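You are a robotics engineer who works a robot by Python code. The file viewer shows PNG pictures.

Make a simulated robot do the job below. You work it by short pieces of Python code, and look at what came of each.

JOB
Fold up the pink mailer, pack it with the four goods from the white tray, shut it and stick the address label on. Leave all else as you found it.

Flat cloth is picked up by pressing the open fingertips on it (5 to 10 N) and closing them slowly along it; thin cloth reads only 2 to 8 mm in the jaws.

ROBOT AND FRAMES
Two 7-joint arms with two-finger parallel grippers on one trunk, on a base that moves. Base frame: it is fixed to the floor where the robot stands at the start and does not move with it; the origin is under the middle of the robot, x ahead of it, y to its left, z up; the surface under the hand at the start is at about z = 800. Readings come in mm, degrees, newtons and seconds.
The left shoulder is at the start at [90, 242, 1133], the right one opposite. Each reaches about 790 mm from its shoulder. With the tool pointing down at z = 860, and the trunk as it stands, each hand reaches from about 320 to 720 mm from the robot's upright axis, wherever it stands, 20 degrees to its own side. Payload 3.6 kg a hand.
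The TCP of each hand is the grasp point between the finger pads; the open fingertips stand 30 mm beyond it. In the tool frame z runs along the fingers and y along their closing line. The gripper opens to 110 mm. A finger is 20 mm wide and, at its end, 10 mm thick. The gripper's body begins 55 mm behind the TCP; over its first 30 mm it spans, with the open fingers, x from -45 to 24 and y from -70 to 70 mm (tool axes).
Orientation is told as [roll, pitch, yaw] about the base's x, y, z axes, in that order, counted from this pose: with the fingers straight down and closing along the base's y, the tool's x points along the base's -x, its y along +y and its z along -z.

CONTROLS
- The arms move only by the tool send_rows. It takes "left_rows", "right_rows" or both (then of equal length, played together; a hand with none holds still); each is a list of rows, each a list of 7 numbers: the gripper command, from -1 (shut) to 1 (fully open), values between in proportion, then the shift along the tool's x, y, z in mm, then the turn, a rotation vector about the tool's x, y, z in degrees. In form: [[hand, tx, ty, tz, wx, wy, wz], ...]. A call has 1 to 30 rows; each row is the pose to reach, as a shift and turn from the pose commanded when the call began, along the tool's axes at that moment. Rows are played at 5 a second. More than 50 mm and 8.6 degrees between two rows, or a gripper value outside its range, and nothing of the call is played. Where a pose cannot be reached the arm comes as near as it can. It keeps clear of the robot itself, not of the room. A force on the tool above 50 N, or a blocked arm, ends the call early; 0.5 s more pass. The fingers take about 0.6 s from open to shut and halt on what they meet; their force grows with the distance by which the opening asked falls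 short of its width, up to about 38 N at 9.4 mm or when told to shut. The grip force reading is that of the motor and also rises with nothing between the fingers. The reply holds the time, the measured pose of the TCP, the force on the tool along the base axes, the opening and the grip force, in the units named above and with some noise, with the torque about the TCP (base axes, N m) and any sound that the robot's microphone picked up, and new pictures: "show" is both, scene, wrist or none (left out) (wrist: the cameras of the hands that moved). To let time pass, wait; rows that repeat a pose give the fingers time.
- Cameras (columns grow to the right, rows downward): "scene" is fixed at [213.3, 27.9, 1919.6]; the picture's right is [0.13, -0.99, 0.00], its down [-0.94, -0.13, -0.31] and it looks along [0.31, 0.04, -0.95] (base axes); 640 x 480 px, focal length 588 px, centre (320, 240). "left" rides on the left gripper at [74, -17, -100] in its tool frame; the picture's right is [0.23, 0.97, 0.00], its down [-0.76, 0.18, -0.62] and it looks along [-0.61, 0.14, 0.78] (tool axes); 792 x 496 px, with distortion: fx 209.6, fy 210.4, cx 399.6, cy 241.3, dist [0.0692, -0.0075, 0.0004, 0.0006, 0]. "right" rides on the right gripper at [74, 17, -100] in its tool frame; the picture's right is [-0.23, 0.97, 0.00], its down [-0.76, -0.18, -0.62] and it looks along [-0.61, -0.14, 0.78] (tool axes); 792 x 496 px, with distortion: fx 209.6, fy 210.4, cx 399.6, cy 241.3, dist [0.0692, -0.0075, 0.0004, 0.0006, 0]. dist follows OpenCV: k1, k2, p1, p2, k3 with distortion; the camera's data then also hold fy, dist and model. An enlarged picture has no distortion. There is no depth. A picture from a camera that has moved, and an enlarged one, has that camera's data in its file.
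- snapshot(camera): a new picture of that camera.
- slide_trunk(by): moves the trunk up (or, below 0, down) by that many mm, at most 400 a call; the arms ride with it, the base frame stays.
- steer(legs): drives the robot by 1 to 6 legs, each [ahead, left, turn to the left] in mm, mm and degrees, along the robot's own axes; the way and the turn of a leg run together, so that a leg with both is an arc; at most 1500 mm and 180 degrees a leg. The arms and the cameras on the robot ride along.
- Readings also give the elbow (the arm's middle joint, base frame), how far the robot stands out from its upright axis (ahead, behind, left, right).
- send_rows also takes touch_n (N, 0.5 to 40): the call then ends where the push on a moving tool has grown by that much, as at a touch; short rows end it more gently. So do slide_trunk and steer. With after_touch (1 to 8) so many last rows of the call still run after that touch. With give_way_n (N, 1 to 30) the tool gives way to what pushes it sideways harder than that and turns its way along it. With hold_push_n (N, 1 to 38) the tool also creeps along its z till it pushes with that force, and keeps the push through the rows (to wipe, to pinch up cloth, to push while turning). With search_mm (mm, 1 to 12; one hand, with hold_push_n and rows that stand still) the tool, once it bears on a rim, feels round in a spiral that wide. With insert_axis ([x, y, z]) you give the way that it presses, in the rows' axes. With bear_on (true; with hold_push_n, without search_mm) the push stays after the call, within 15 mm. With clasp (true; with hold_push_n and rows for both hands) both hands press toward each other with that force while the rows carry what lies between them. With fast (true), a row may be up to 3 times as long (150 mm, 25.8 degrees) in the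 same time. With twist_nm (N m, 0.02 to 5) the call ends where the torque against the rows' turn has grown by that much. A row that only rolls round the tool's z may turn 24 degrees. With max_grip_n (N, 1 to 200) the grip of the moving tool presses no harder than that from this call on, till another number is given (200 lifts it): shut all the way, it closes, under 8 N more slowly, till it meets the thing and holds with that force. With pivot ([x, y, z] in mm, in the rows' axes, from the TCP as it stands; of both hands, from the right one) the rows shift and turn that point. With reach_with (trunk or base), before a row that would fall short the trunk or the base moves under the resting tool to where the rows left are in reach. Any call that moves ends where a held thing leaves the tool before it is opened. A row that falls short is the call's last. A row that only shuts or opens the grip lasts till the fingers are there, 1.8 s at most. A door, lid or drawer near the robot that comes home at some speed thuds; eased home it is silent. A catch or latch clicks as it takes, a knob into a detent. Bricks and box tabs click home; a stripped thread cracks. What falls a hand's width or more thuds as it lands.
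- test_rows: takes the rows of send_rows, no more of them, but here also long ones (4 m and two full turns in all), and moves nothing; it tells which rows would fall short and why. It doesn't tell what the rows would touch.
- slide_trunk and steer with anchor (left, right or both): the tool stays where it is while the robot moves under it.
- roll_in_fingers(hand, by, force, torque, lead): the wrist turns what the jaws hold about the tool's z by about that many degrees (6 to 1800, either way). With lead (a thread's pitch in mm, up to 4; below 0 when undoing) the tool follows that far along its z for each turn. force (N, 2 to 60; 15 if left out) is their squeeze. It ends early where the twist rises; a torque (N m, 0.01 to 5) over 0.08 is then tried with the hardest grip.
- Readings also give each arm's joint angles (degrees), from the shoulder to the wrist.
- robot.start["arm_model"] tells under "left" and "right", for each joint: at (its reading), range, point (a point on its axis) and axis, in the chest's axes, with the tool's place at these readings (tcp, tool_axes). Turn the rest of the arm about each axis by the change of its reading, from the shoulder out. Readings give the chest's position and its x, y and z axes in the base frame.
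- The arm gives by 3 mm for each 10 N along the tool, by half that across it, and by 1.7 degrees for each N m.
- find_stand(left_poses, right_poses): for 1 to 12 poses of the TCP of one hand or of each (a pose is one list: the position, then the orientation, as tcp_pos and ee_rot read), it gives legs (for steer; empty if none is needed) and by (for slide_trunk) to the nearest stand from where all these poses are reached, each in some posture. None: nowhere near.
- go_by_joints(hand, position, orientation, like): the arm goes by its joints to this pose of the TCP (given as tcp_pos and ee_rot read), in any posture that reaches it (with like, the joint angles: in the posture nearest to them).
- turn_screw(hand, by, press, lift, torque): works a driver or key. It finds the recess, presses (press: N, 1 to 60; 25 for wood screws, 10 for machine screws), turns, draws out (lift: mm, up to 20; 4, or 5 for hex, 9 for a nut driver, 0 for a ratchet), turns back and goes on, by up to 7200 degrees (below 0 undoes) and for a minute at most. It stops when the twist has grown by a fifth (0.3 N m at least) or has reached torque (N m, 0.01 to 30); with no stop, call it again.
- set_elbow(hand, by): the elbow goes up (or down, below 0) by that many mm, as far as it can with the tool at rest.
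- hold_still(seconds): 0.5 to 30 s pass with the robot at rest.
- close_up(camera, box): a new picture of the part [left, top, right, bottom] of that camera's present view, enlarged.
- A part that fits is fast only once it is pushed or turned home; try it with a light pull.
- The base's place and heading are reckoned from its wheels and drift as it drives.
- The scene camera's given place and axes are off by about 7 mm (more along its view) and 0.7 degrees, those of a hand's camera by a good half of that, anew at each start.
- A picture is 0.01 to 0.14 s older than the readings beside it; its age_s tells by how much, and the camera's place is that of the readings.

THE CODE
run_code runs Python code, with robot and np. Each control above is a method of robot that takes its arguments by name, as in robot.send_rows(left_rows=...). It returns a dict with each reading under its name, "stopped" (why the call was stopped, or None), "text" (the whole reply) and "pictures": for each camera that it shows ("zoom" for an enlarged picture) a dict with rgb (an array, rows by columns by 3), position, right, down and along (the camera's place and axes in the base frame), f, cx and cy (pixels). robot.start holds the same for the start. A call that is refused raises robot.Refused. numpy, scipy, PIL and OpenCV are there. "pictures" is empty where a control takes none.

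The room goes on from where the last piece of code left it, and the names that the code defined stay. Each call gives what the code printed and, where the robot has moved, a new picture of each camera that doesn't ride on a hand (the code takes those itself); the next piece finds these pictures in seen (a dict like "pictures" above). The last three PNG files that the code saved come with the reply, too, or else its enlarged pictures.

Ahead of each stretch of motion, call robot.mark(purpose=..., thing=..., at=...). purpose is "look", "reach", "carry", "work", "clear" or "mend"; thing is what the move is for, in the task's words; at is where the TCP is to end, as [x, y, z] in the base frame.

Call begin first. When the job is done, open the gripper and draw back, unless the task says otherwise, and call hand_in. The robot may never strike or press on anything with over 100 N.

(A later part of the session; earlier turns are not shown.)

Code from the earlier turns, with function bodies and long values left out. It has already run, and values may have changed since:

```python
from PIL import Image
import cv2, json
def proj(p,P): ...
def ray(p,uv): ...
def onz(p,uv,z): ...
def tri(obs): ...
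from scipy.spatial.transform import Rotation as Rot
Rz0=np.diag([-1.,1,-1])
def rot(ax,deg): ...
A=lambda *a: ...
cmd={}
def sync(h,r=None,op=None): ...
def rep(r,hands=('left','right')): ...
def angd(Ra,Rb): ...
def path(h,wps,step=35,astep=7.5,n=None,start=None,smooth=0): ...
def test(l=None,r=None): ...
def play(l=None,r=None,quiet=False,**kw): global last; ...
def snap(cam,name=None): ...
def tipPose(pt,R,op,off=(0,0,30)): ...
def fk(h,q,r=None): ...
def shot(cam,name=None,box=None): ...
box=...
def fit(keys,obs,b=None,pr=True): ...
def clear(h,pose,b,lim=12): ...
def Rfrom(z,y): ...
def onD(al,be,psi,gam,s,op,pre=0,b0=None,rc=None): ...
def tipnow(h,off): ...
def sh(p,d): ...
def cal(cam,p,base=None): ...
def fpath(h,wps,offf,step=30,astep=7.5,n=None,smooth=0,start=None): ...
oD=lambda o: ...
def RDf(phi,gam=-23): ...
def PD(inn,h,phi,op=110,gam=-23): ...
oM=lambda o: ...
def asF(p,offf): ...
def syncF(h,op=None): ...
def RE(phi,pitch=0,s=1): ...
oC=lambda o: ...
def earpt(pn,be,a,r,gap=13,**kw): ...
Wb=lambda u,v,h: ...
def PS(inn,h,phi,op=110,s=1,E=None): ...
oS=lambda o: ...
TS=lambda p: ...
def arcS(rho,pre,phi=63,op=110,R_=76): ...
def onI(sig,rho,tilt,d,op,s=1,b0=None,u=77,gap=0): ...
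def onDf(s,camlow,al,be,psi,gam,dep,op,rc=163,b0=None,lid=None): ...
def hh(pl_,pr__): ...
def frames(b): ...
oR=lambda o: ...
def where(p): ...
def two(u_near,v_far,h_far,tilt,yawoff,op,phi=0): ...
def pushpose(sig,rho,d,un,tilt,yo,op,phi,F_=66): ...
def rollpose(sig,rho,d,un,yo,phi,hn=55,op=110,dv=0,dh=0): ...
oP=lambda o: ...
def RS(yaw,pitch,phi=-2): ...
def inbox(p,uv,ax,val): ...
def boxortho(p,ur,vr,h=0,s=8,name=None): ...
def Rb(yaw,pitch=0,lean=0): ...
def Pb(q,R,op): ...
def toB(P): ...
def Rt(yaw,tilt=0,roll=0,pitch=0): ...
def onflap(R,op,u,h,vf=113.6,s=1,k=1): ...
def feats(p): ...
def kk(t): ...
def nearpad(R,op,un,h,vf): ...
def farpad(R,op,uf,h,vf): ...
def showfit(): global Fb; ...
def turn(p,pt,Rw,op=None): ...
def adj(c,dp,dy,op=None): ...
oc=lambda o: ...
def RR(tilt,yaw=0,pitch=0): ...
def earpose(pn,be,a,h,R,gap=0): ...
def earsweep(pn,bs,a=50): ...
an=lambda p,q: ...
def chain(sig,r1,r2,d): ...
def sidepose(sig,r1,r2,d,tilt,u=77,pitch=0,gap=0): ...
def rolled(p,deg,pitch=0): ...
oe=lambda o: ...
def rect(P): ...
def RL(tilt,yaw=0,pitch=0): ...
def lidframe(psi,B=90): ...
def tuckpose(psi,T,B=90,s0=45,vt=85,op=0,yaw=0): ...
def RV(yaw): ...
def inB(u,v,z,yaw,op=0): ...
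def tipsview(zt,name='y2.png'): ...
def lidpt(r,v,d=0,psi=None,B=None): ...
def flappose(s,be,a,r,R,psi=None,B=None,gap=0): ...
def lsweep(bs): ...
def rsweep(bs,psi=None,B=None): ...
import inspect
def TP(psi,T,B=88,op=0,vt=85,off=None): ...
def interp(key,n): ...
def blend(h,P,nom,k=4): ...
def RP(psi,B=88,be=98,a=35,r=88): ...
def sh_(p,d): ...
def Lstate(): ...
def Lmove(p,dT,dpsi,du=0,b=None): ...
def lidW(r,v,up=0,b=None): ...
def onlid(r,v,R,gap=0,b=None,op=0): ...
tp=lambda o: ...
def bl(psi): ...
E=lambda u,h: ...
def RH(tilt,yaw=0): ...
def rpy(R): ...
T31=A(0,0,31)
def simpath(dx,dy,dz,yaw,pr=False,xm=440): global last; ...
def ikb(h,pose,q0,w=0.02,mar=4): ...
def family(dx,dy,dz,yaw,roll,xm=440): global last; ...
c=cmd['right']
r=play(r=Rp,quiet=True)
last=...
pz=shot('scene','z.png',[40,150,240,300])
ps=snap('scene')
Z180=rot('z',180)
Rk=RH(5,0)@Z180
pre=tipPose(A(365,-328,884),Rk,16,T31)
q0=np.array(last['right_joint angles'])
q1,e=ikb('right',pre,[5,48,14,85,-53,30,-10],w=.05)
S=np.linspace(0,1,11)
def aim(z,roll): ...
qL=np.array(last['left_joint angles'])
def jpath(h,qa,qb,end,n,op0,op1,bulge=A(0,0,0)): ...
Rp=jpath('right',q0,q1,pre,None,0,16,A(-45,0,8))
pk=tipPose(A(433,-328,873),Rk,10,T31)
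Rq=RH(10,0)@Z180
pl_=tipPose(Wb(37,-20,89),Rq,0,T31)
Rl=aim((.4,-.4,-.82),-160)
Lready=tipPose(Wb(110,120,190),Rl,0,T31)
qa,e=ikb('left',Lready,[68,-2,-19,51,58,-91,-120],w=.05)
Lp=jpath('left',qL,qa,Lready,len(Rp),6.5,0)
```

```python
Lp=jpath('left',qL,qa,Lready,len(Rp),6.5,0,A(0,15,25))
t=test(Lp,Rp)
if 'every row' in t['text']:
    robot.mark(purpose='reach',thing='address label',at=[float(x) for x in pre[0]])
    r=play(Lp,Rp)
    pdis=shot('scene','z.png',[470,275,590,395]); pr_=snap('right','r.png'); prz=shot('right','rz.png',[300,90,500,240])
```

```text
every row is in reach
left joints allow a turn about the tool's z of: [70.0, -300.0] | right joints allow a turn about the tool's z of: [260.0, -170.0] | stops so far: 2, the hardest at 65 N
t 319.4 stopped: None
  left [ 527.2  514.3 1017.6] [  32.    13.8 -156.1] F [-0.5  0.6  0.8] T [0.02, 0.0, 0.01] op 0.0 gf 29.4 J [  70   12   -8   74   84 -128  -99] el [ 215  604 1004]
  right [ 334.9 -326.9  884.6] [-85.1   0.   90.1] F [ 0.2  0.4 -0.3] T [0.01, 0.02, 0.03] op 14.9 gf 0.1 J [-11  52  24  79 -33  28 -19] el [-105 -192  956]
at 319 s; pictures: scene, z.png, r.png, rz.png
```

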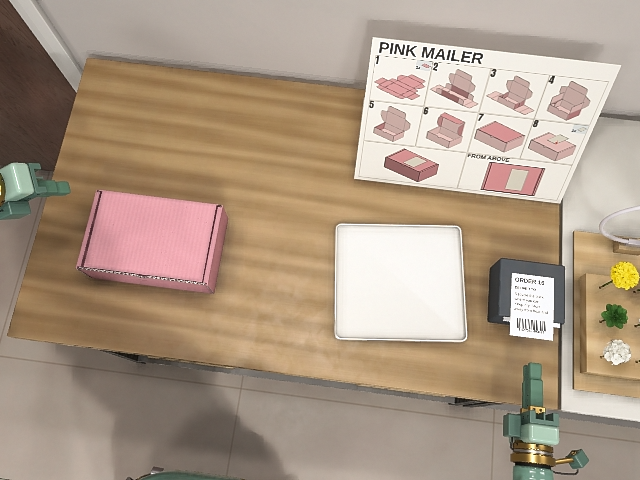

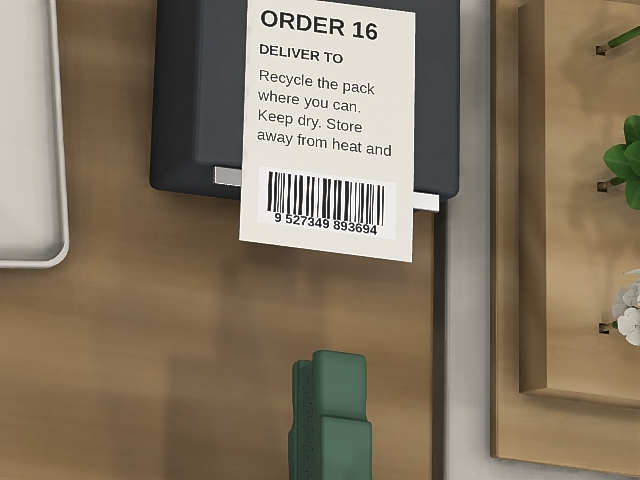

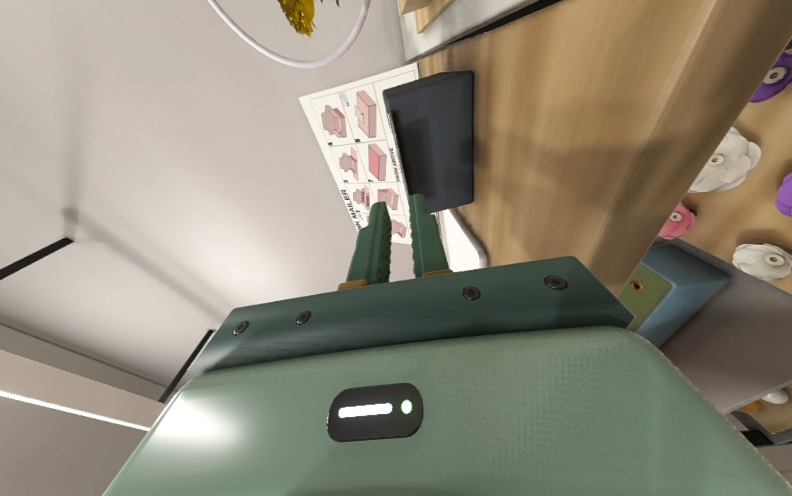

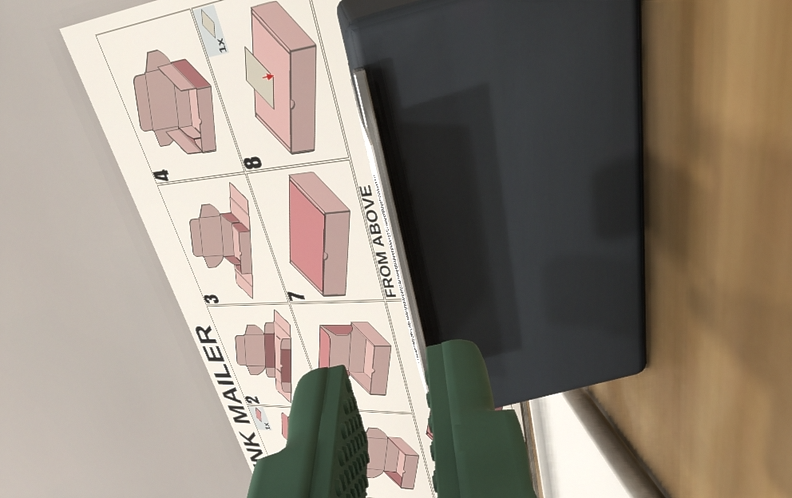

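```python
print(prz['position'])
prz2=shot('right','rz.png',[370,100,440,210])
for uv in((373,175),(395,270),(415,355)):
    d=ray(prz,uv); o=np.array(prz['position']); print((o+d*(414.5-o[0])/d[0]).round(1))
for uv in((365,70),(385,170),(425,350)):
    d=ray(prz,uv); o=np.array(prz['position']); print('bar',(o+d*(438.5-o[0])/d[0]).round(1))
for uv in((642,100),(645,300)):
    d=ray(prz,uv); o=np.array(prz['position']); print('foot',(o+d*(447-o[0])/d[0]).round(1))
o2=last['right_opening']/2
print(proj(pdis,np.array([tipnow('right',A(x,-o2-8,30)) for x in(-10,10)])), proj(prz,np.array([tipnow('right',A(10,s*o2,30)) for s in(-1,1)])))
print(onz(pdis,(239,240),874),onz(pdis,(412,262),874))
```

```text
[ 231.2 -400.1  877.9]
[ 414.5 -356.9  878.6]
[ 414.5 -333.3  878.6]
[ 414.5 -308.7  878.5]
bar [ 438.5 -375.3  874.7]
bar [ 438.5 -351.7  875.2]
bar [ 438.5 -297.5  875.2]
foot [ 447.  -350.1  803.2]
foot [ 447.  -292.   803.1]
[[313.4 353.3]
 [360.4 359.6]] [[357.5 351.9]
 [430.  336.9]]
[ 414.8 -290.6  874. ] [ 415.3 -366.8  874. ]
at 319 s; pictures: rz.png
```

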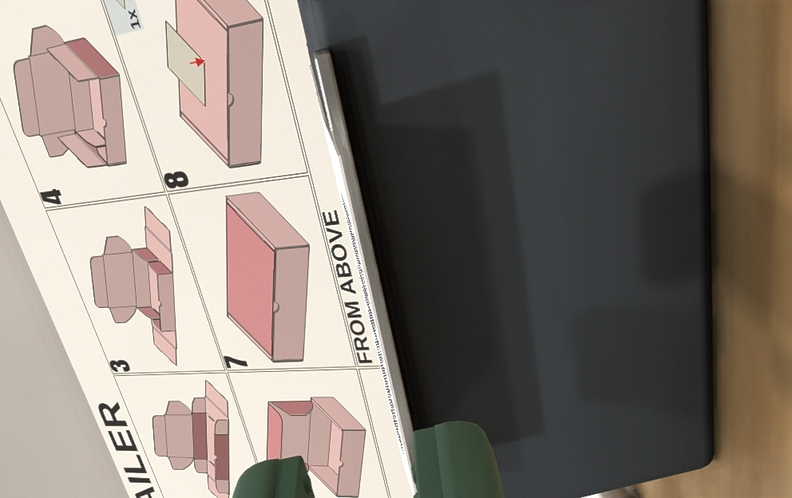

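```python
sync('right',op=16); Rk=RH(3,0)@Z180
Rp=fpath('right',[[A(395,-328.5,878.5),Rk,16],[A(420,-328.5,877),Rk,16],[A(432.5,-328.5,876.5),Rk,16]],lambda o:T31,step=12); Rp+=[Rp[-1]]
robot.mark(purpose='reach',thing='address label',at=[float(x) for x in Rp[-1][0]])
r=play(r=Rp,touch_n=5); print(tipnow('right',T31))
pdis=shot('scene','z.png',[490,290,570,370]); prz=shot('right','rz.png',[330,120,470,260])
```

```text
right joints allow a turn about the tool's z of: [250.0, -160.0] | stops so far: 2, the hardest at 65 N
t 322.4 stopped: None
  left [ 527.2  514.3 1017.7] [  32.    13.8 -156.1] F [ 0.6 -0.1 -0.2] T [-0.02, 0.0, 0.01] op 0.0 gf 29.3 J [  70   12   -8   74   84 -128  -99] el [ 215  604 1004]
  right [ 401.2 -329.5  878.8] [-87.    0.2  90.1] F [ 0.2 -0.4  0.5] T [-0.03, 0.02, 0.0] op 14.9 gf 0.1 J [ 10  51  10  65 -35  31 -22] el [ -35 -185  946]
[ 432.2 -329.5  877.2]
at 322 s; pictures: scene, z.png, rz.png
```

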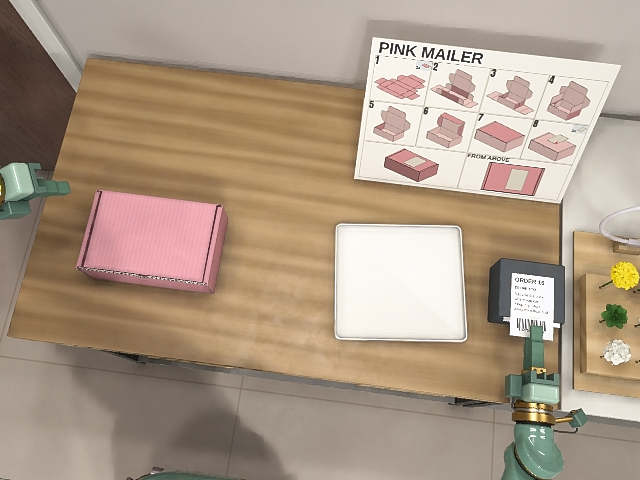

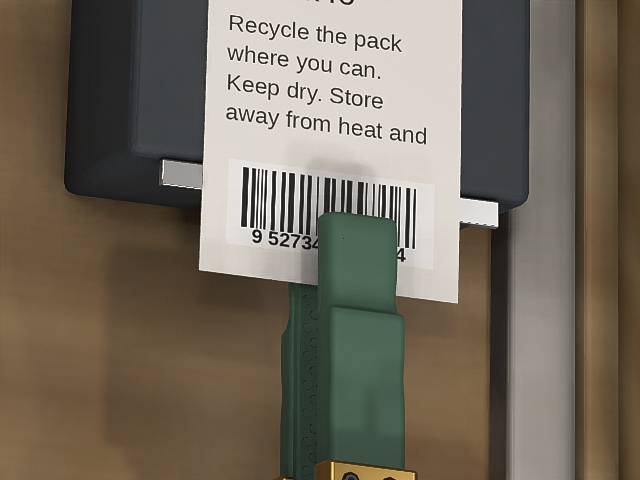

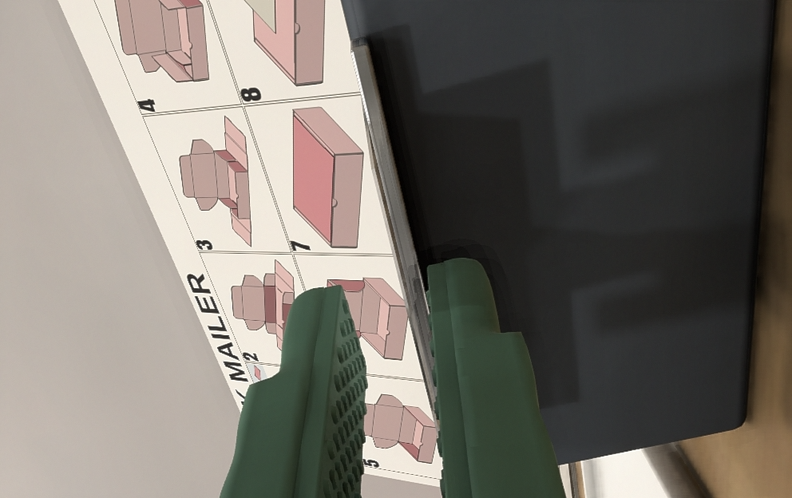

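```python
o2=last['right_opening']/2
im=np.asarray(prz['rgb']).astype(np.uint8).copy()
for s in(-1,1):
    for x in(10,-10):
        uv=proj(prz,np.array([tipnow('right',A(x,s*o2,z)) for z in(0,13,28)])); print(s,x,uv.round())
        for q in uv: cv2.circle(im,tuple(q.astype(int)),2,(255,255,0),-1)
for z in(873,875,877,879):
    uv=proj(prz,np.array([A(414.8,y,z) for y in(-366.5,-339.5,-291)])); print(z,uv.round().tolist())
Image.fromarray(im[100:498,250:560]).resize((775,995),Image.LANCZOS).save('o.png'); print(prz['position'])
```

```text
-1 10 [[347. 354.]
 [351. 313.]
 [355. 273.]]
-1 -10 [[377. 449.]
 [378. 404.]
 [380. 360.]]
1 10 [[439. 337.]
 [436. 296.]
 [433. 257.]]
1 -10 [[461. 434.]
 [456. 390.]
 [452. 347.]]
873 [[386.0, 139.0], [422.0, 297.0], [468.0, 498.0]]
875 [[373.0, 143.0], [411.0, 299.0], [458.0, 500.0]]
877 [[360.0, 146.0], [399.0, 302.0], [449.0, 501.0]]
879 [[347.0, 149.0], [388.0, 304.0], [440.0, 503.0]]
[ 298.3 -402.3  869.2]
at 322 s; pictures: o.png
```

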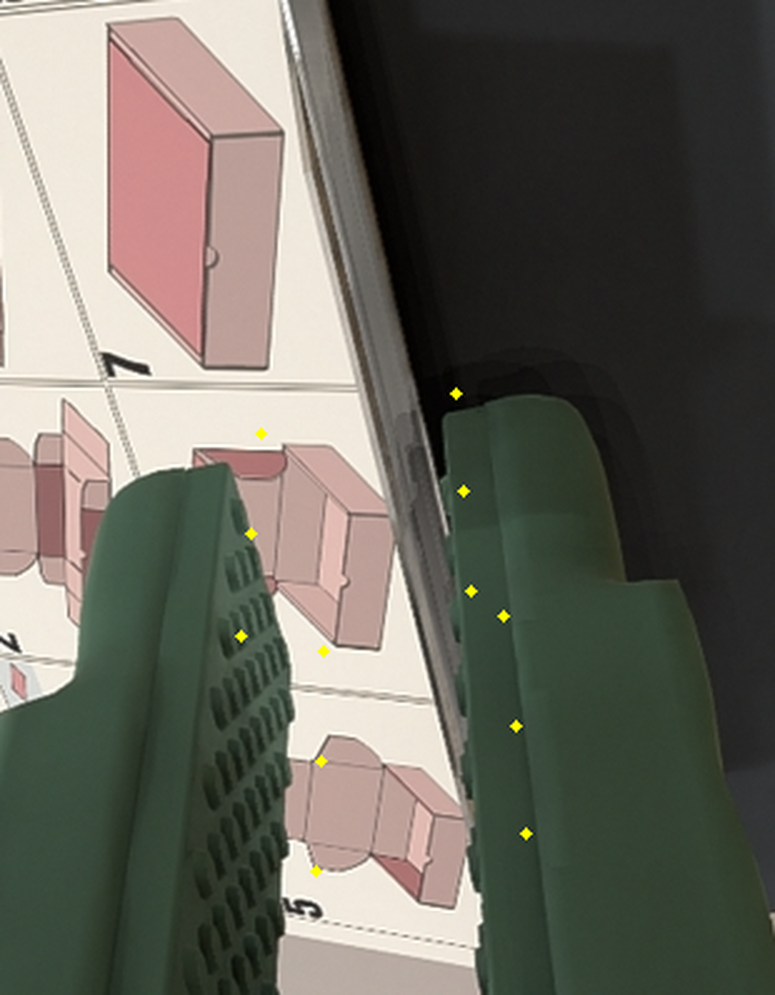

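```python
c=cmd['right']
Rp=[[c[0]+A(0,0,dz),c[1],o] for dz,o in((-2,16),(-3.6,16),(-3.6,12),(-3.6,6),(-3.6,0),(-3.6,0),(-3.6,0))]
r=play(r=Rp,max_grip_n=20); print(tipnow('right',T31))
pdis=shot('scene','z.png',[490,260,590,370]); prz=shot('right','rz.png',[330,120,470,260])
```

```text
right joints allow a turn about the tool's z of: [250.0, -160.0] | stops so far: 2, the hardest at 65 N
t 324.3 stopped: None
  left [ 527.9  513.8 1017.6] [  32.    13.8 -156. ] F [-0.1 -0.3 -1. ] T [-0.01, 0.03, 0.01] op 0.0 gf 29.4 J [  69   12   -8   74   84 -128  -99] el [ 215  605 1002]
  right [ 401.4 -328.7  876.5] [-87.5   0.   90.3] F [0.2 3.  4.3] T [0.02, -0.23, -0.03] op 0.1 gf 37.5 J [ 11  51  10  64 -35  32 -23] el [ -30 -185  945]
   left_mean force [-0.38, -0.01, -0.27]
   right_mean force [-0.33, 0.74, 1.7]
[ 432.4 -328.5  875.1]
at 324 s; pictures: scene, z.png, rz.png
```

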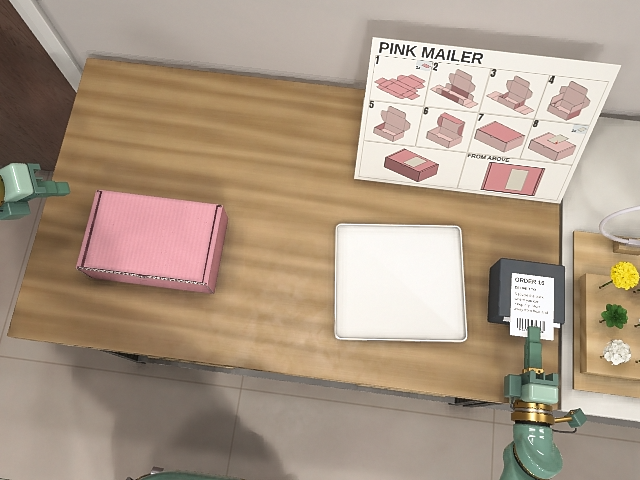

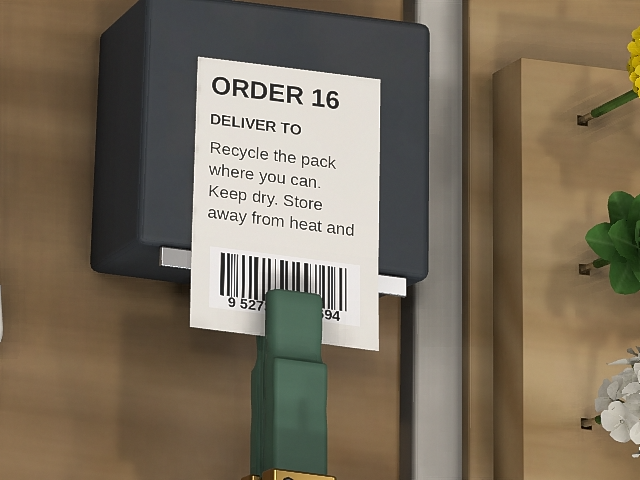

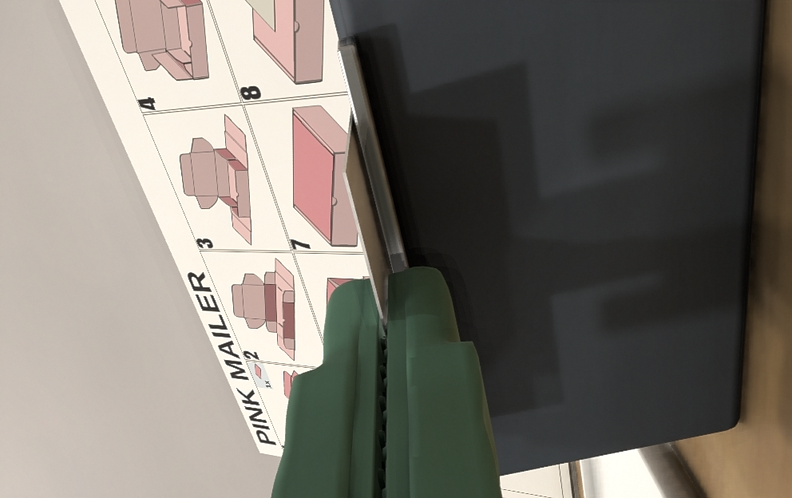

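```python
syncF('right',op=0); c=cmd['right']
Rp=[[c[0]+A(dx,0,dz),c[1],0] for dx,dz in((0,2),(-.5,5),(-1,9),(-2,14),(-3,19),(-4,24),(-5,29))]
robot.mark(purpose='carry',thing='address label',at=[float(x) for x in tipPose(Wb(37,-20,89),Rq,0,T31)[0]])
r=play(r=Rp,touch_n=16); print(tipnow('right',T31))
pdis=shot('scene','z.png',[490,260,590,370]); prz=shot('right','rz.png',[300,60,500,260])
```

```text
right joints allow a turn about the tool's z of: [250.0, -170.0] | stops so far: 2, the hardest at 65 N
t 326.2 stopped: None
  left [ 528.1  513.3 1017.7] [  32.    13.8 -156.1] F [-0.3 -0.1 -0.7] T [0.01, -0.01, 0.01] op 0.0 gf 30.0 J [  69   12   -8   74   84 -128  -99] el [ 215  605 1002]
  right [ 396.7 -329.2  905.1] [-86.9   0.   90.1] F [-0.1  0.  -0.5] T [-0.02, -0.04, 0.02] op 0.1 gf 37.7 J [  6  54  12  70 -34  27 -17] el [ -45 -200  959]
[ 427.7 -329.1  903.4]
at 326 s; pictures: scene, z.png, rz.png
```

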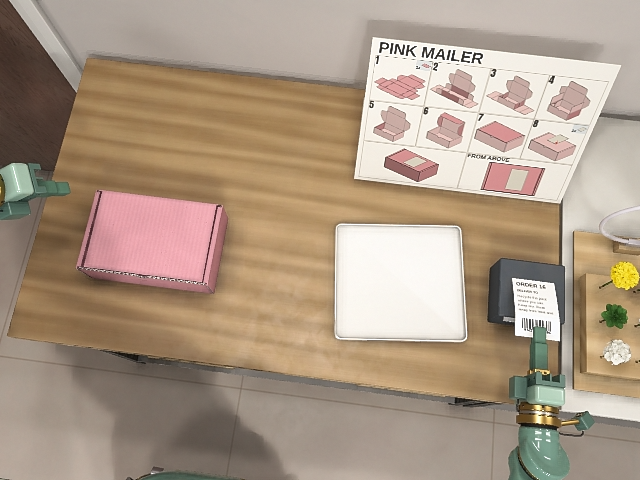

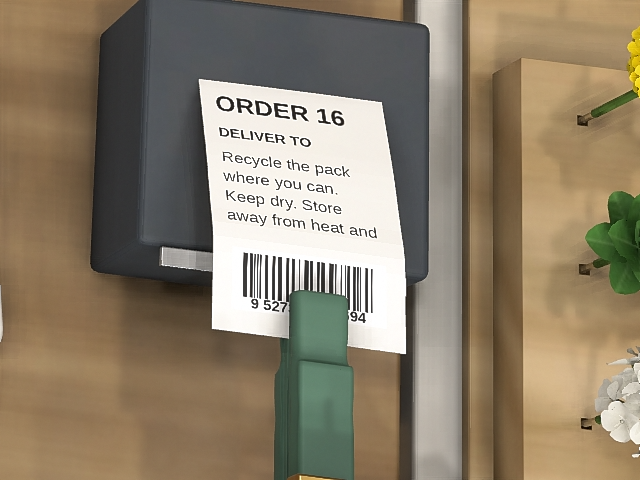

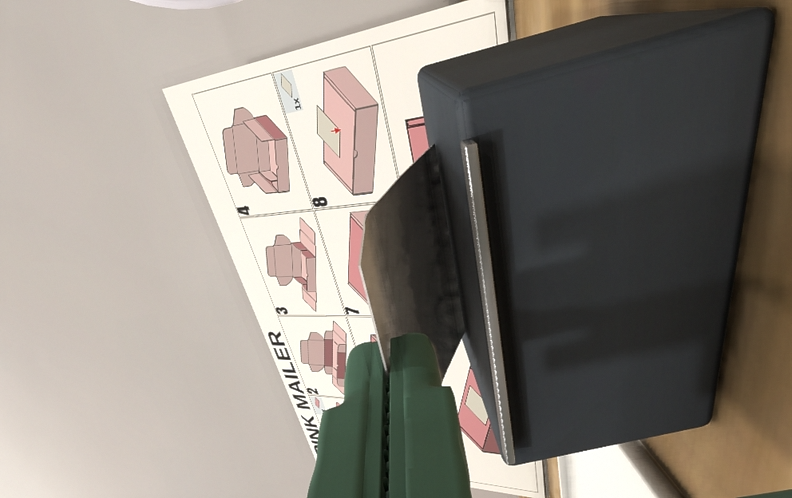

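```python
b2=dict(box); b2.update(F=90)
obs=[(pz,(122,376),'F',-75.3,117.5),(pz,(529,428),'F',-75.3,-117.5),(pz,(556,459),'base',-1,-122.3,-1.35),(pz,(165,410),'base',-1,122.3,-1.35),(pz,(602,220),'base',155.3,-122.3,-1.35),
(pz,(141,372),'lid',379.6,110),(pz,(519,422),'lid',379.6,-110),(pz,(580,178),'B',229.6,-117.5),(pz,(185,129),'B',229.6,117.5),(pz,(117,376),'base',-1,122.3,76),(pz,(540,432),'base',-1,-122.3,76)]
fit(['x','y','yaw','B','F'],obs,b2); box.update(b2); Fb=rot('z',box['yaw'])
Rh=RH(3,box['yaw'])@Z180
Rp=fpath('right',[[A(424,-327,930),Rk,0],[A(424,-295,955),Rk,0],[A(440,-100,958),Rk,0],[A(468,240,955),Rh,0],[Wb(48,-20,145),Rh,0]],lambda o:T31,step=34,smooth=1)
print(len(Rp)); t=test(r=Rp)
print(min(hh(cmd['left'],b) for b in Rp))
if 'every row' in t['text']:
    r=play(r=Rp+[Rp[-1]]); print(toB(tipnow('right',T31)))
    pz=shot('scene','z.png',[40,150,240,300]); prz=shot('right','rz.png',[300,60,560,260]); pl=snap('left','l.png')
```

```text
{'x': 432.0, 'y': 379.6, 'yaw': 0.3, 'B': 90.2, 'F': 90.2} max res 2.2
22
every row is in reach
132
right joints allow a turn about the tool's z of: [40.0, -260.0] | stops so far: 2, the hardest at 65 N
t 331.2 stopped: None
  left [ 528.2  513.4 1017.6] [  32.    13.8 -156.1] F [-0.4 -0.5 -0.9] T [-0.04, 0.0, 0.01] op 0.0 gf 29.5 J [  69   12   -8   74   84 -128  -99] el [ 215  605 1002]
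  right [454.4 359.3 949.7] [-86.3   0.3  90. ] F [-0.2 -0.3  0.2] T [-0.03, 0.0, -0.02] op 0.1 gf 37.5 J [ 40  -8 -52  87 -35 -72  -6] el [102 129 882]
[ 53.2 -20.6 147. ]
at 331 s; pictures: scene, z.png, rz.png, l.png
```

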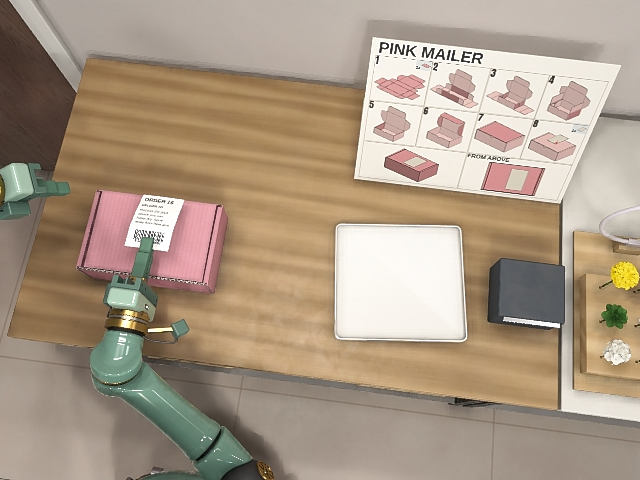

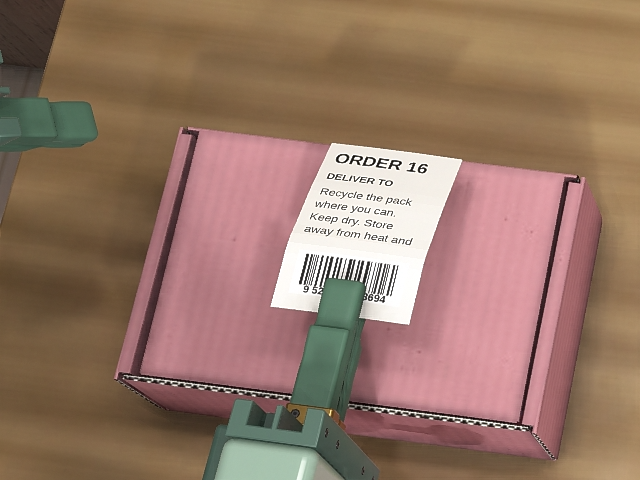

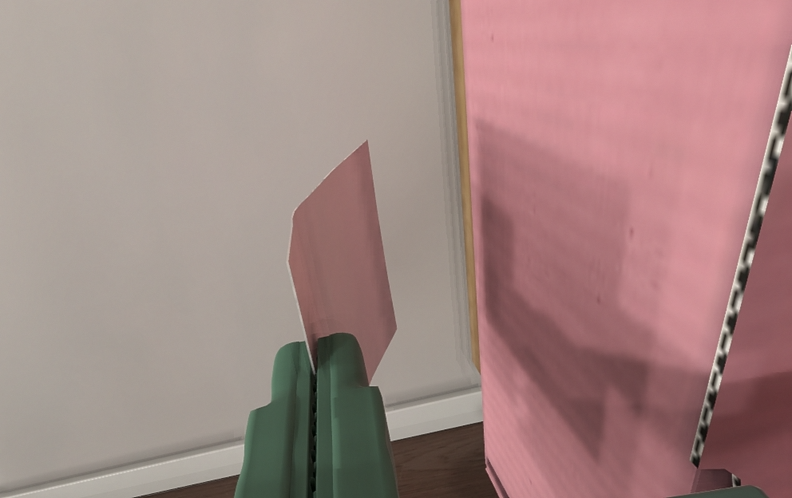

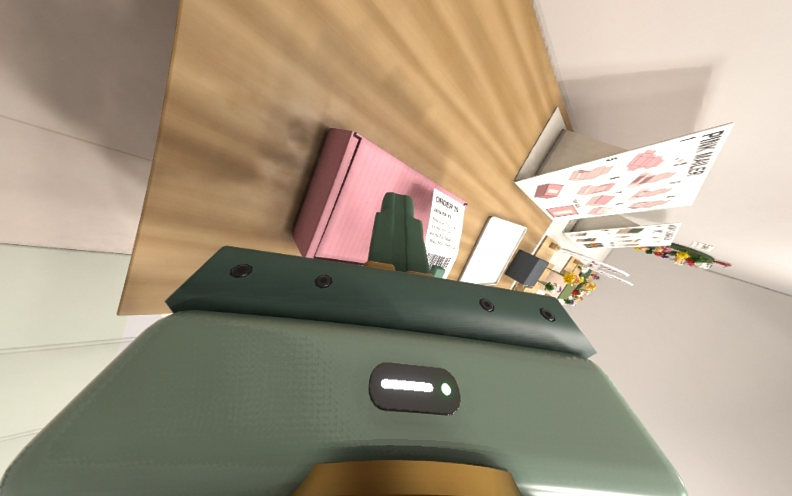

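```python
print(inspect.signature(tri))
def tri2(a,b):
    M=np.zeros((3,3));v=np.zeros(3)
    for p,uv in(a,b):
        d=ray(p,uv); d=d/np.linalg.norm(d); Pm=np.eye(3)-np.outer(d,d); M+=Pm; v+=Pm@np.array(p['position'])
    X=np.linalg.solve(M,v); return X,[round(float(np.linalg.norm(np.cross(X-p['position'],ray(p,uv)/np.linalg.norm(ray(p,uv))))),1) for p,uv in(a,b)]
for n,s,r_ in(('far right',(461,159),(367,141)),('far left',(331,143),(397,327)),('near right',(409,324),(288,262)),('hinge right',(421,267),(293,212))):
    X,e=tri2((pz,s),(prz,r_)); print(n,toB(X),e)
for n,s,h in(('nl',(271,307),148),('nr',(409,324),148),('fl',(331,143),120),('fr',(461,159),120),('tip',(348,279),156)): print(n,toB(onz(pz,s,800.7+h)))
print(toB(tipnow('right',A(0,-9,30))), proj(prz,np.array([tipnow('right',A(10,0,30))])))
```

```text
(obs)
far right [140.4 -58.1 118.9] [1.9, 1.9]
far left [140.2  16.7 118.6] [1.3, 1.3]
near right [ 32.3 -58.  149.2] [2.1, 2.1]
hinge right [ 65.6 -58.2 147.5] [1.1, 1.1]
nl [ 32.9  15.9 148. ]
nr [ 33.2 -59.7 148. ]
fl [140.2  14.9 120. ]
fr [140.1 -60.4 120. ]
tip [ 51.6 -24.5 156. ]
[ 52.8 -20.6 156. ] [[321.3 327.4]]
at 331 s; pictures: none, as the robot has not moved
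```

```python
sync('right',op=0); sync('left',op=0)
t0=toB(tipnow('right',T31)); print(t0)   # the scene camera has the tip at u 51.8 and the label's middle at v -22
dS=t0-A(51.8,-22,147)
RT=lambda u,h,tilt,op=0,v=-20.1:[Wb(*(A(u,v,h)+dS)),RH(tilt,box['yaw'])@Z180,op]
Rp=fpath('right',[RT(46.5,122,3),RT(46,104,3)],lambda o:T31,step=9)
e=Rp[-1]; Rp+=fpath('right',[RT(43.5,96,6),RT(41,88.5,9)],lambda o:T31,step=4.5,astep=2,start=e)
print(len(Rp),clear('right',Rp[-1],box,15))
for pit in(20,30):
    Rl=Fb@rot('y',-pit)@rot('z',180)@Rz0; lowL=A(-8.5,0,31); print((Rl@lowL)[2],(Rl@A(8.5,0,31))[2])
    LP=lambda u,h,op=40,v=-20.1:tipPose(Wb(u,v,h),Rl,op,lowL)
    Lp=path('left',[LP(118,135,40,25),LP(116,100)],n=len(Rp),smooth=1)
    print(pit,angd(cmd['left'][1],Rl),min(hh(a,b) for a,b in zip(Lp,Rp)),hh(LP(115,75),Rp[-1]))
    t=test(Lp+[LP(115,72),LP(77,72),LP(38,70)],Rp)
```

```text
[ 53.2 -20.6 147. ]
9 f+/F 5, f+/lid 4, f+/tuck 8, f-/lid 13
-32.03764246263134 -26.22330002609497
20 34.11956804714629 67 46
every row is in reach
-31.096787517317594 -22.596787517317598
30 35.41622181062194 54 32
every row is in reach
at 331 s; pictures: scene
```

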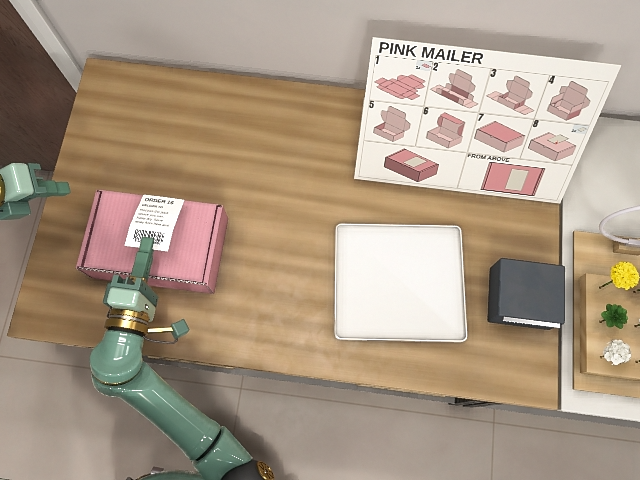

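```python
Rl=Fb@rot('y',-20)@rot('z',180)@Rz0
LP=lambda u,h,op=40,v=-20.1:tipPose(Wb(u,v,h),Rl,op,lowL)
Lp=path('left',[LP(118,135,40,85)],n=len(Rp))
t=test(Lp,Rp)
if 'every row' in t['text']:
    r=play(Lp+[Lp[-1]],Rp+[Rp[-1]]); print(toB(tipnow('right',T31)),toB(tipnow('left',lowL)))
    pz=shot('scene','z.png',[40,150,240,300]); prz=shot('right','rz.png',[300,60,560,260]); pl=snap('left','l.png')
```

```text
every row is in reach
left joints allow a turn about the tool's z of: [60.0, -320.0] | right joints allow a turn about the tool's z of: [30.0, -250.0] | stops so far: 2, the hardest at 65 N
t 333.6 stopped: None
  left [546.9 465.3 969.1] [  -0.2   20.1 -179.7] F [ 1.1 -0.3 -0.4] T [-0.02, 0.01, 0.03] op 40.1 gf 0.0 J [  76    5  -28   60   66 -124 -115] el [ 231  560 1027]
  right [443.8 360.5 890.4] [-81.4  -0.5  90.5] F [ 0.1  0.2 -1. ] T [0.01, 0.03, 0.01] op 0.1 gf 37.7 J [ 37  -8 -53  83 -35 -70  -2] el [ 90 125 872]
[ 42.3 -19.1  85.1] [118.1  85.1 136.4]
at 334 s; pictures: scene, z.png, rz.png, l.png
```

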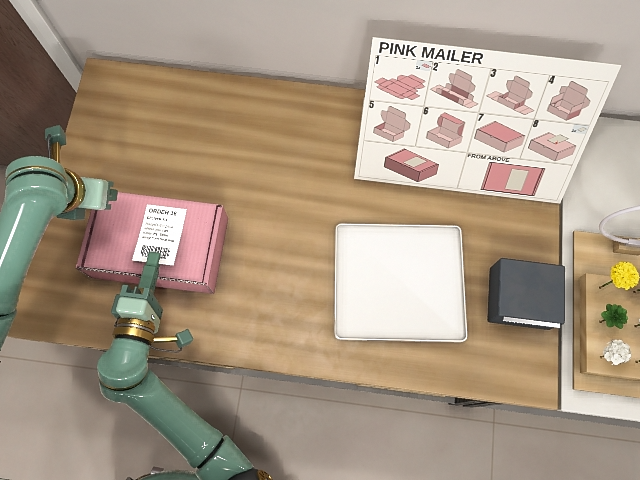

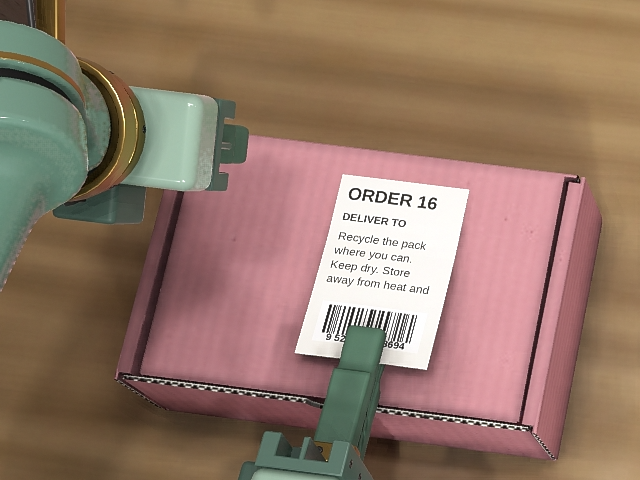

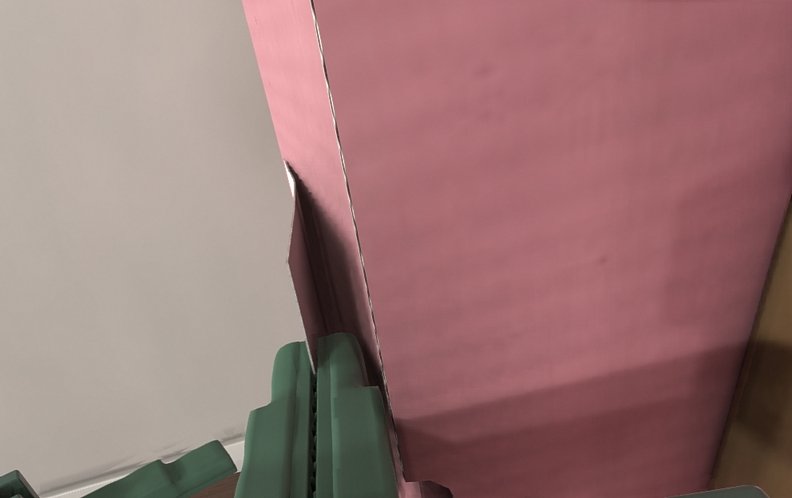

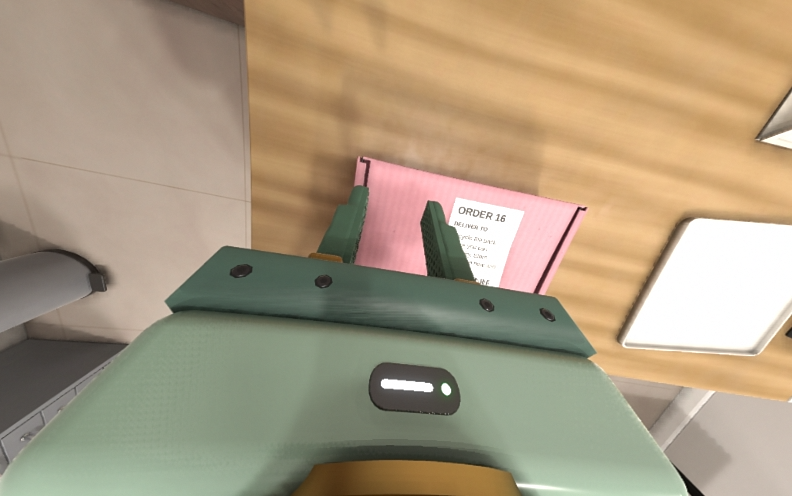

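```python
for n,s,h in(('fl',(343,175),76),('fr',(468,189),76),('nl',(295,353),88),('nr',(427,370),88)): print(n,toB(onz(pz,s,800.7+h)))
for n,s,h in(('lid fl',(141,372),72.5),('lid fr',(519,422),72.5),('lid br',(566,177),76.5)): print(n,toB(onz(pz,s,800.7+h)))
```

```text
fl [136.9  19.7  76. ]
fr [137.8 -55.3  76. ]
nl [23.5 19.  88. ]
nr [ 23.4 -57.2  88. ]
lid fl [  4.6 109.6  72.5]
lid fr [   3.7 -110.9   72.5]
lid br [ 152.6 -111.4   76.5]
at 334 s; pictures: none, as the robot has not moved
```

```python
sync('left',op=40)
Lp=path('left',[LP(117,120,40,20),LP(115,100,40,-14),LP(115,82,40,-18.5)],step=18,smooth=1)
print(len(Lp),min(hh(a,cmd['right']) for a in Lp))
robot.mark(purpose='reach',thing='address label',at=[float(x) for x in LP(117,75.5,40,-18.5)[0]])
r=play(Lp,quiet=True); print(toB(tipnow('left',lowL)),r['left_ft_force'])
if not r['stopped']:
    robot.mark(purpose='work',thing='address label',at=[float(x) for x in LP(117,75.5,40,-18.5)[0]])
    r=play([Lp[-1]]*9,hold_push_n=10,bear_on=True); print(toB(tipnow('left',lowL)))
prz=shot('right','rz.png',[300,60,560,260]); pl=snap('left','l.png')
```

```text
7 52
left joints allow a turn about the tool's z of: [60.0, -300.0] | stops so far: 2, the hardest at 65 N
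[115.3 -18.7  80.1] [0.0, -0.1, 0.2]
left joints allow a turn about the tool's z of: [60.0, -300.0] | stops so far: 2, the hardest at 65 N
t 337.5 stopped: None
  left [545.9 361.3 909. ] [   0.1   20.  -179.5] F [-2.6  1.7  7.4] T [0.13, 0.11, 0.0] op 40.1 gf 0.2 J [  76   -6  -37   46   55 -106 -116] el [ 230  493 1034]
  right [443.8 360.6 890.2] [-81.3  -0.1  90.4] F [ 2.1 -1.2  0.5] T [-0.09, 0.0, -0.02] op 0.1 gf 37.2 J [ 37  -8 -53  83 -35 -70  -3] el [ 87 127 870]
   left_mean force [-3.73, 0.68, 7.19]
   right_mean force [2.02, 0.03, -0.57]
[116.4 -19.   76.3]
at 337 s; pictures: scene, rz.png, l.png
```

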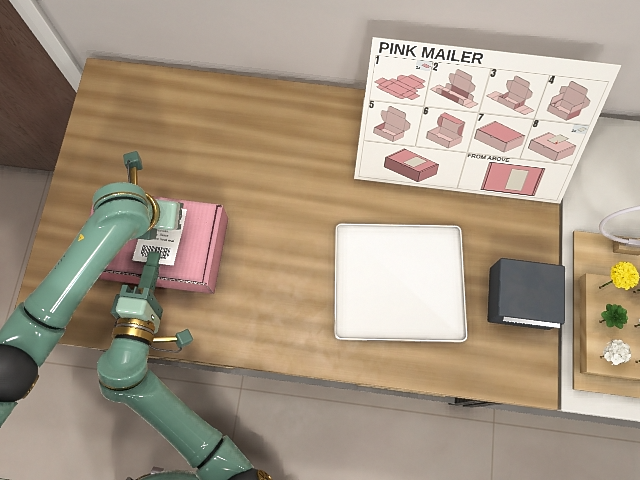

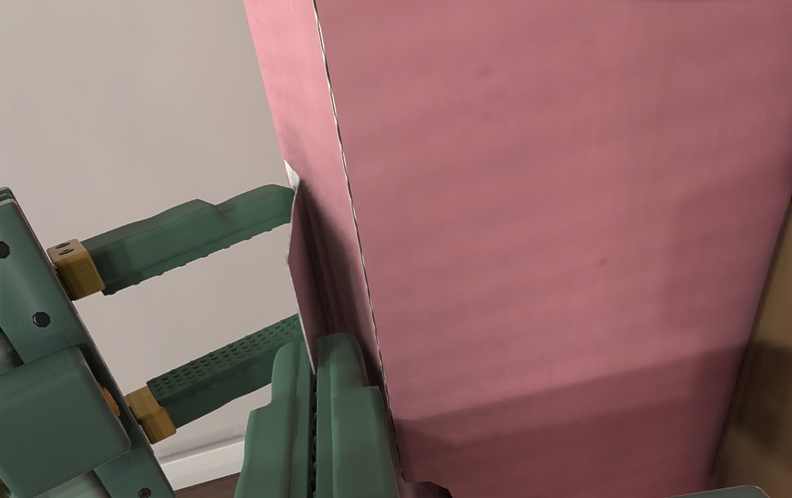

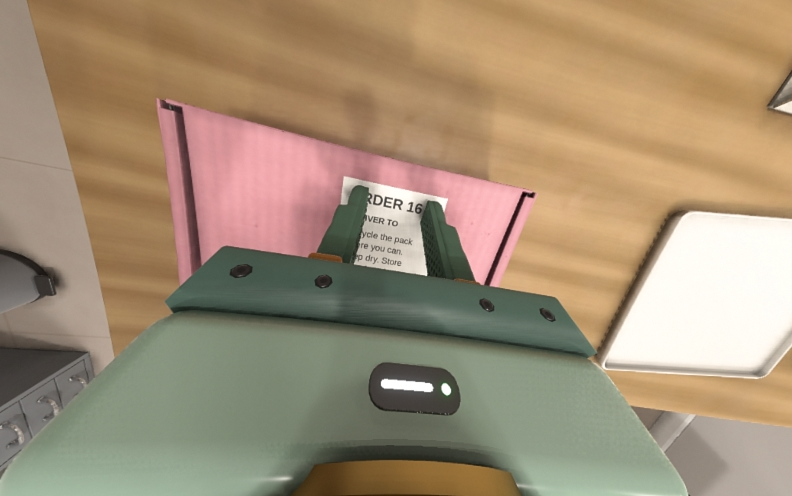

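```python
sync('right',op=0); c=cmd['right']; Zb=-c[1][:,2]
Rp=[[c[0]+Zb*d+A(0,dy,dz),c[1],o] for d,dy,dz,o in((0,0,1.5,0),(0,0,3,6),(0,0,3,6),(6,0,3,6),(14,0,3,6),(24,0,3,6),(38,0,3,6),(58,-6,4,8),(80,-22,6,20),(98,-45,8,40))]
print(hh(LP(38,72),Rp[-1]))
t=test(r=Rp)
robot.mark(purpose='clear',thing='address label',at=[float(x) for x in Rp[-1][0]])
r=play(r=Rp)
prz=shot('right','rz.png',[300,60,560,260]); pl=snap('left','l.png'); pz=shot('scene','z.png',[40,150,240,300])
```

```text
24
every row is in reach
right joints allow a turn about the tool's z of: [40.0, -280.0] | stops so far: 2, the hardest at 65 N
t 340.5 stopped: None
  left [546.8 361.3 909.6] [   0.1   20.3 -179.5] F [-3.7  1.7  9.2] T [0.11, 0.04, -0.01] op 40.1 gf 0.2 J [  77   -6  -37   46   55 -106 -116] el [ 227  498 1034]
  right [347.6 315.9 916.8] [-81.   -0.2  90.1] F [-0.4 -0.3 -0.1] T [0.0, 0.02, -0.01] op 40.1 gf 0.1 J [ 23   0 -55 110 -33 -81 -10] el [ 17  85 835]
at 341 s; pictures: scene, rz.png, l.png, z.png
```

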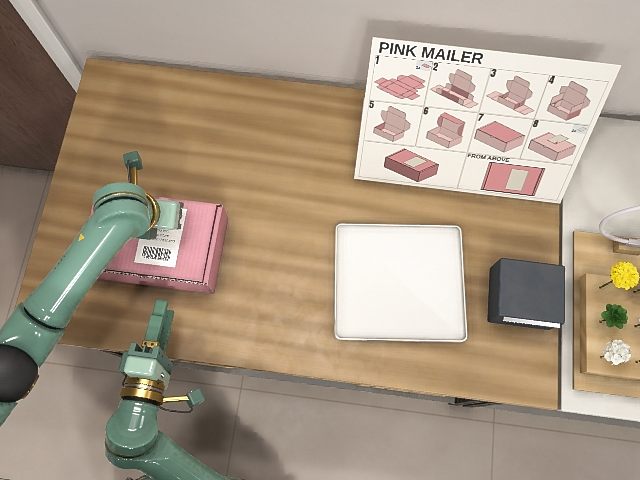

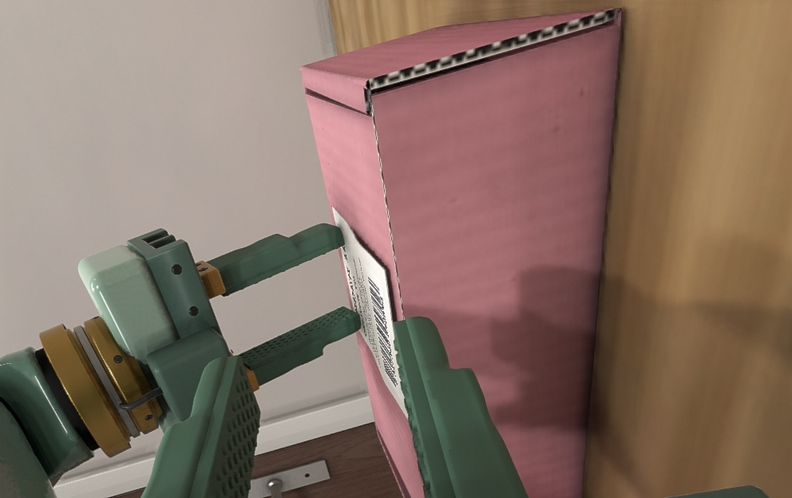

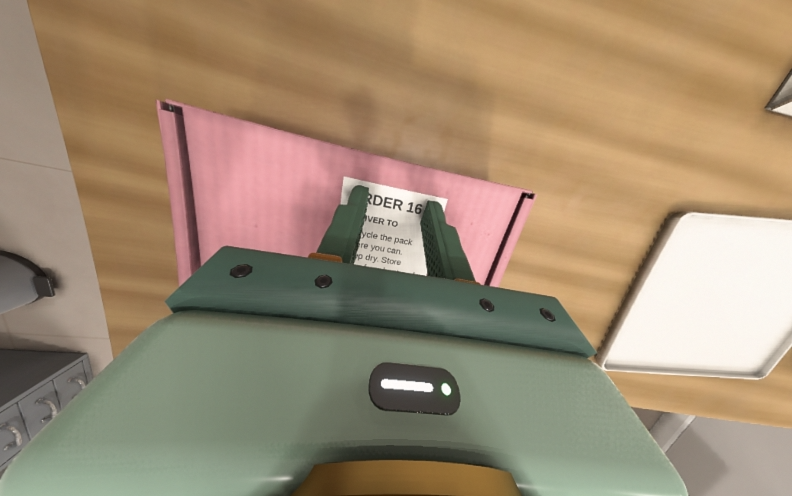

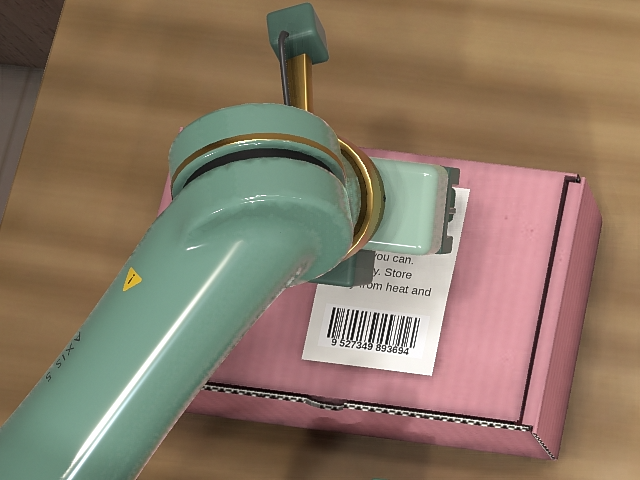

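```python
syncF('left',op=40); print(toB(cmd['left'][0]+cmd['left'][1]@lowL))
for u0,u,hs in((117,80,75.3),(80,42,74.3)):
    Lp=[LP(u0,hs+4,40,-18.5),LP(u0-8,hs+11,40,-18.5),LP(u+8,hs+11,40,-18.5),LP(u,hs+5,40,-18.5),LP(u,hs+1,40,-18.5),LP(u,hs-2,40,-18.5)]+[LP(u,hs-3.8,40,-18.5)]*5
    robot.mark(purpose='work',thing='address label',at=[float(x) for x in Lp[-1][0]])
    r=play(Lp,quiet=True); print(u,toB(tipnow('left',lowL)),r['left_ft_force'],r.get('left_mean force'),r['left_ft_torque'],r['stopped'])
    if r['stopped']: break
prz=shot('right','rz.png',[340,110,480,250]); pl=snap('left','l.png')
```

```text
[118.5 -19.5  74.1]
left joints allow a turn about the tool's z of: [70.0, -300.0] | stops so far: 2, the hardest at 65 N
80 [ 77.8 -17.9  74.6] [1.6, 1.3, 11.1] [1.65, 1.36, 11.2] [0.08, -0.05, -0.02] None
left joints allow a turn about the tool's z of: [80.0, -290.0] | stops so far: 2, the hardest at 65 N
42 [ 41.5 -19.1  74.2] [-1.7, 1.2, 10.4] [-1.41, 1.23, 10.78] [0.12, 0.07, 0.0] None
at 345 s; pictures: scene, rz.png, l.png
```

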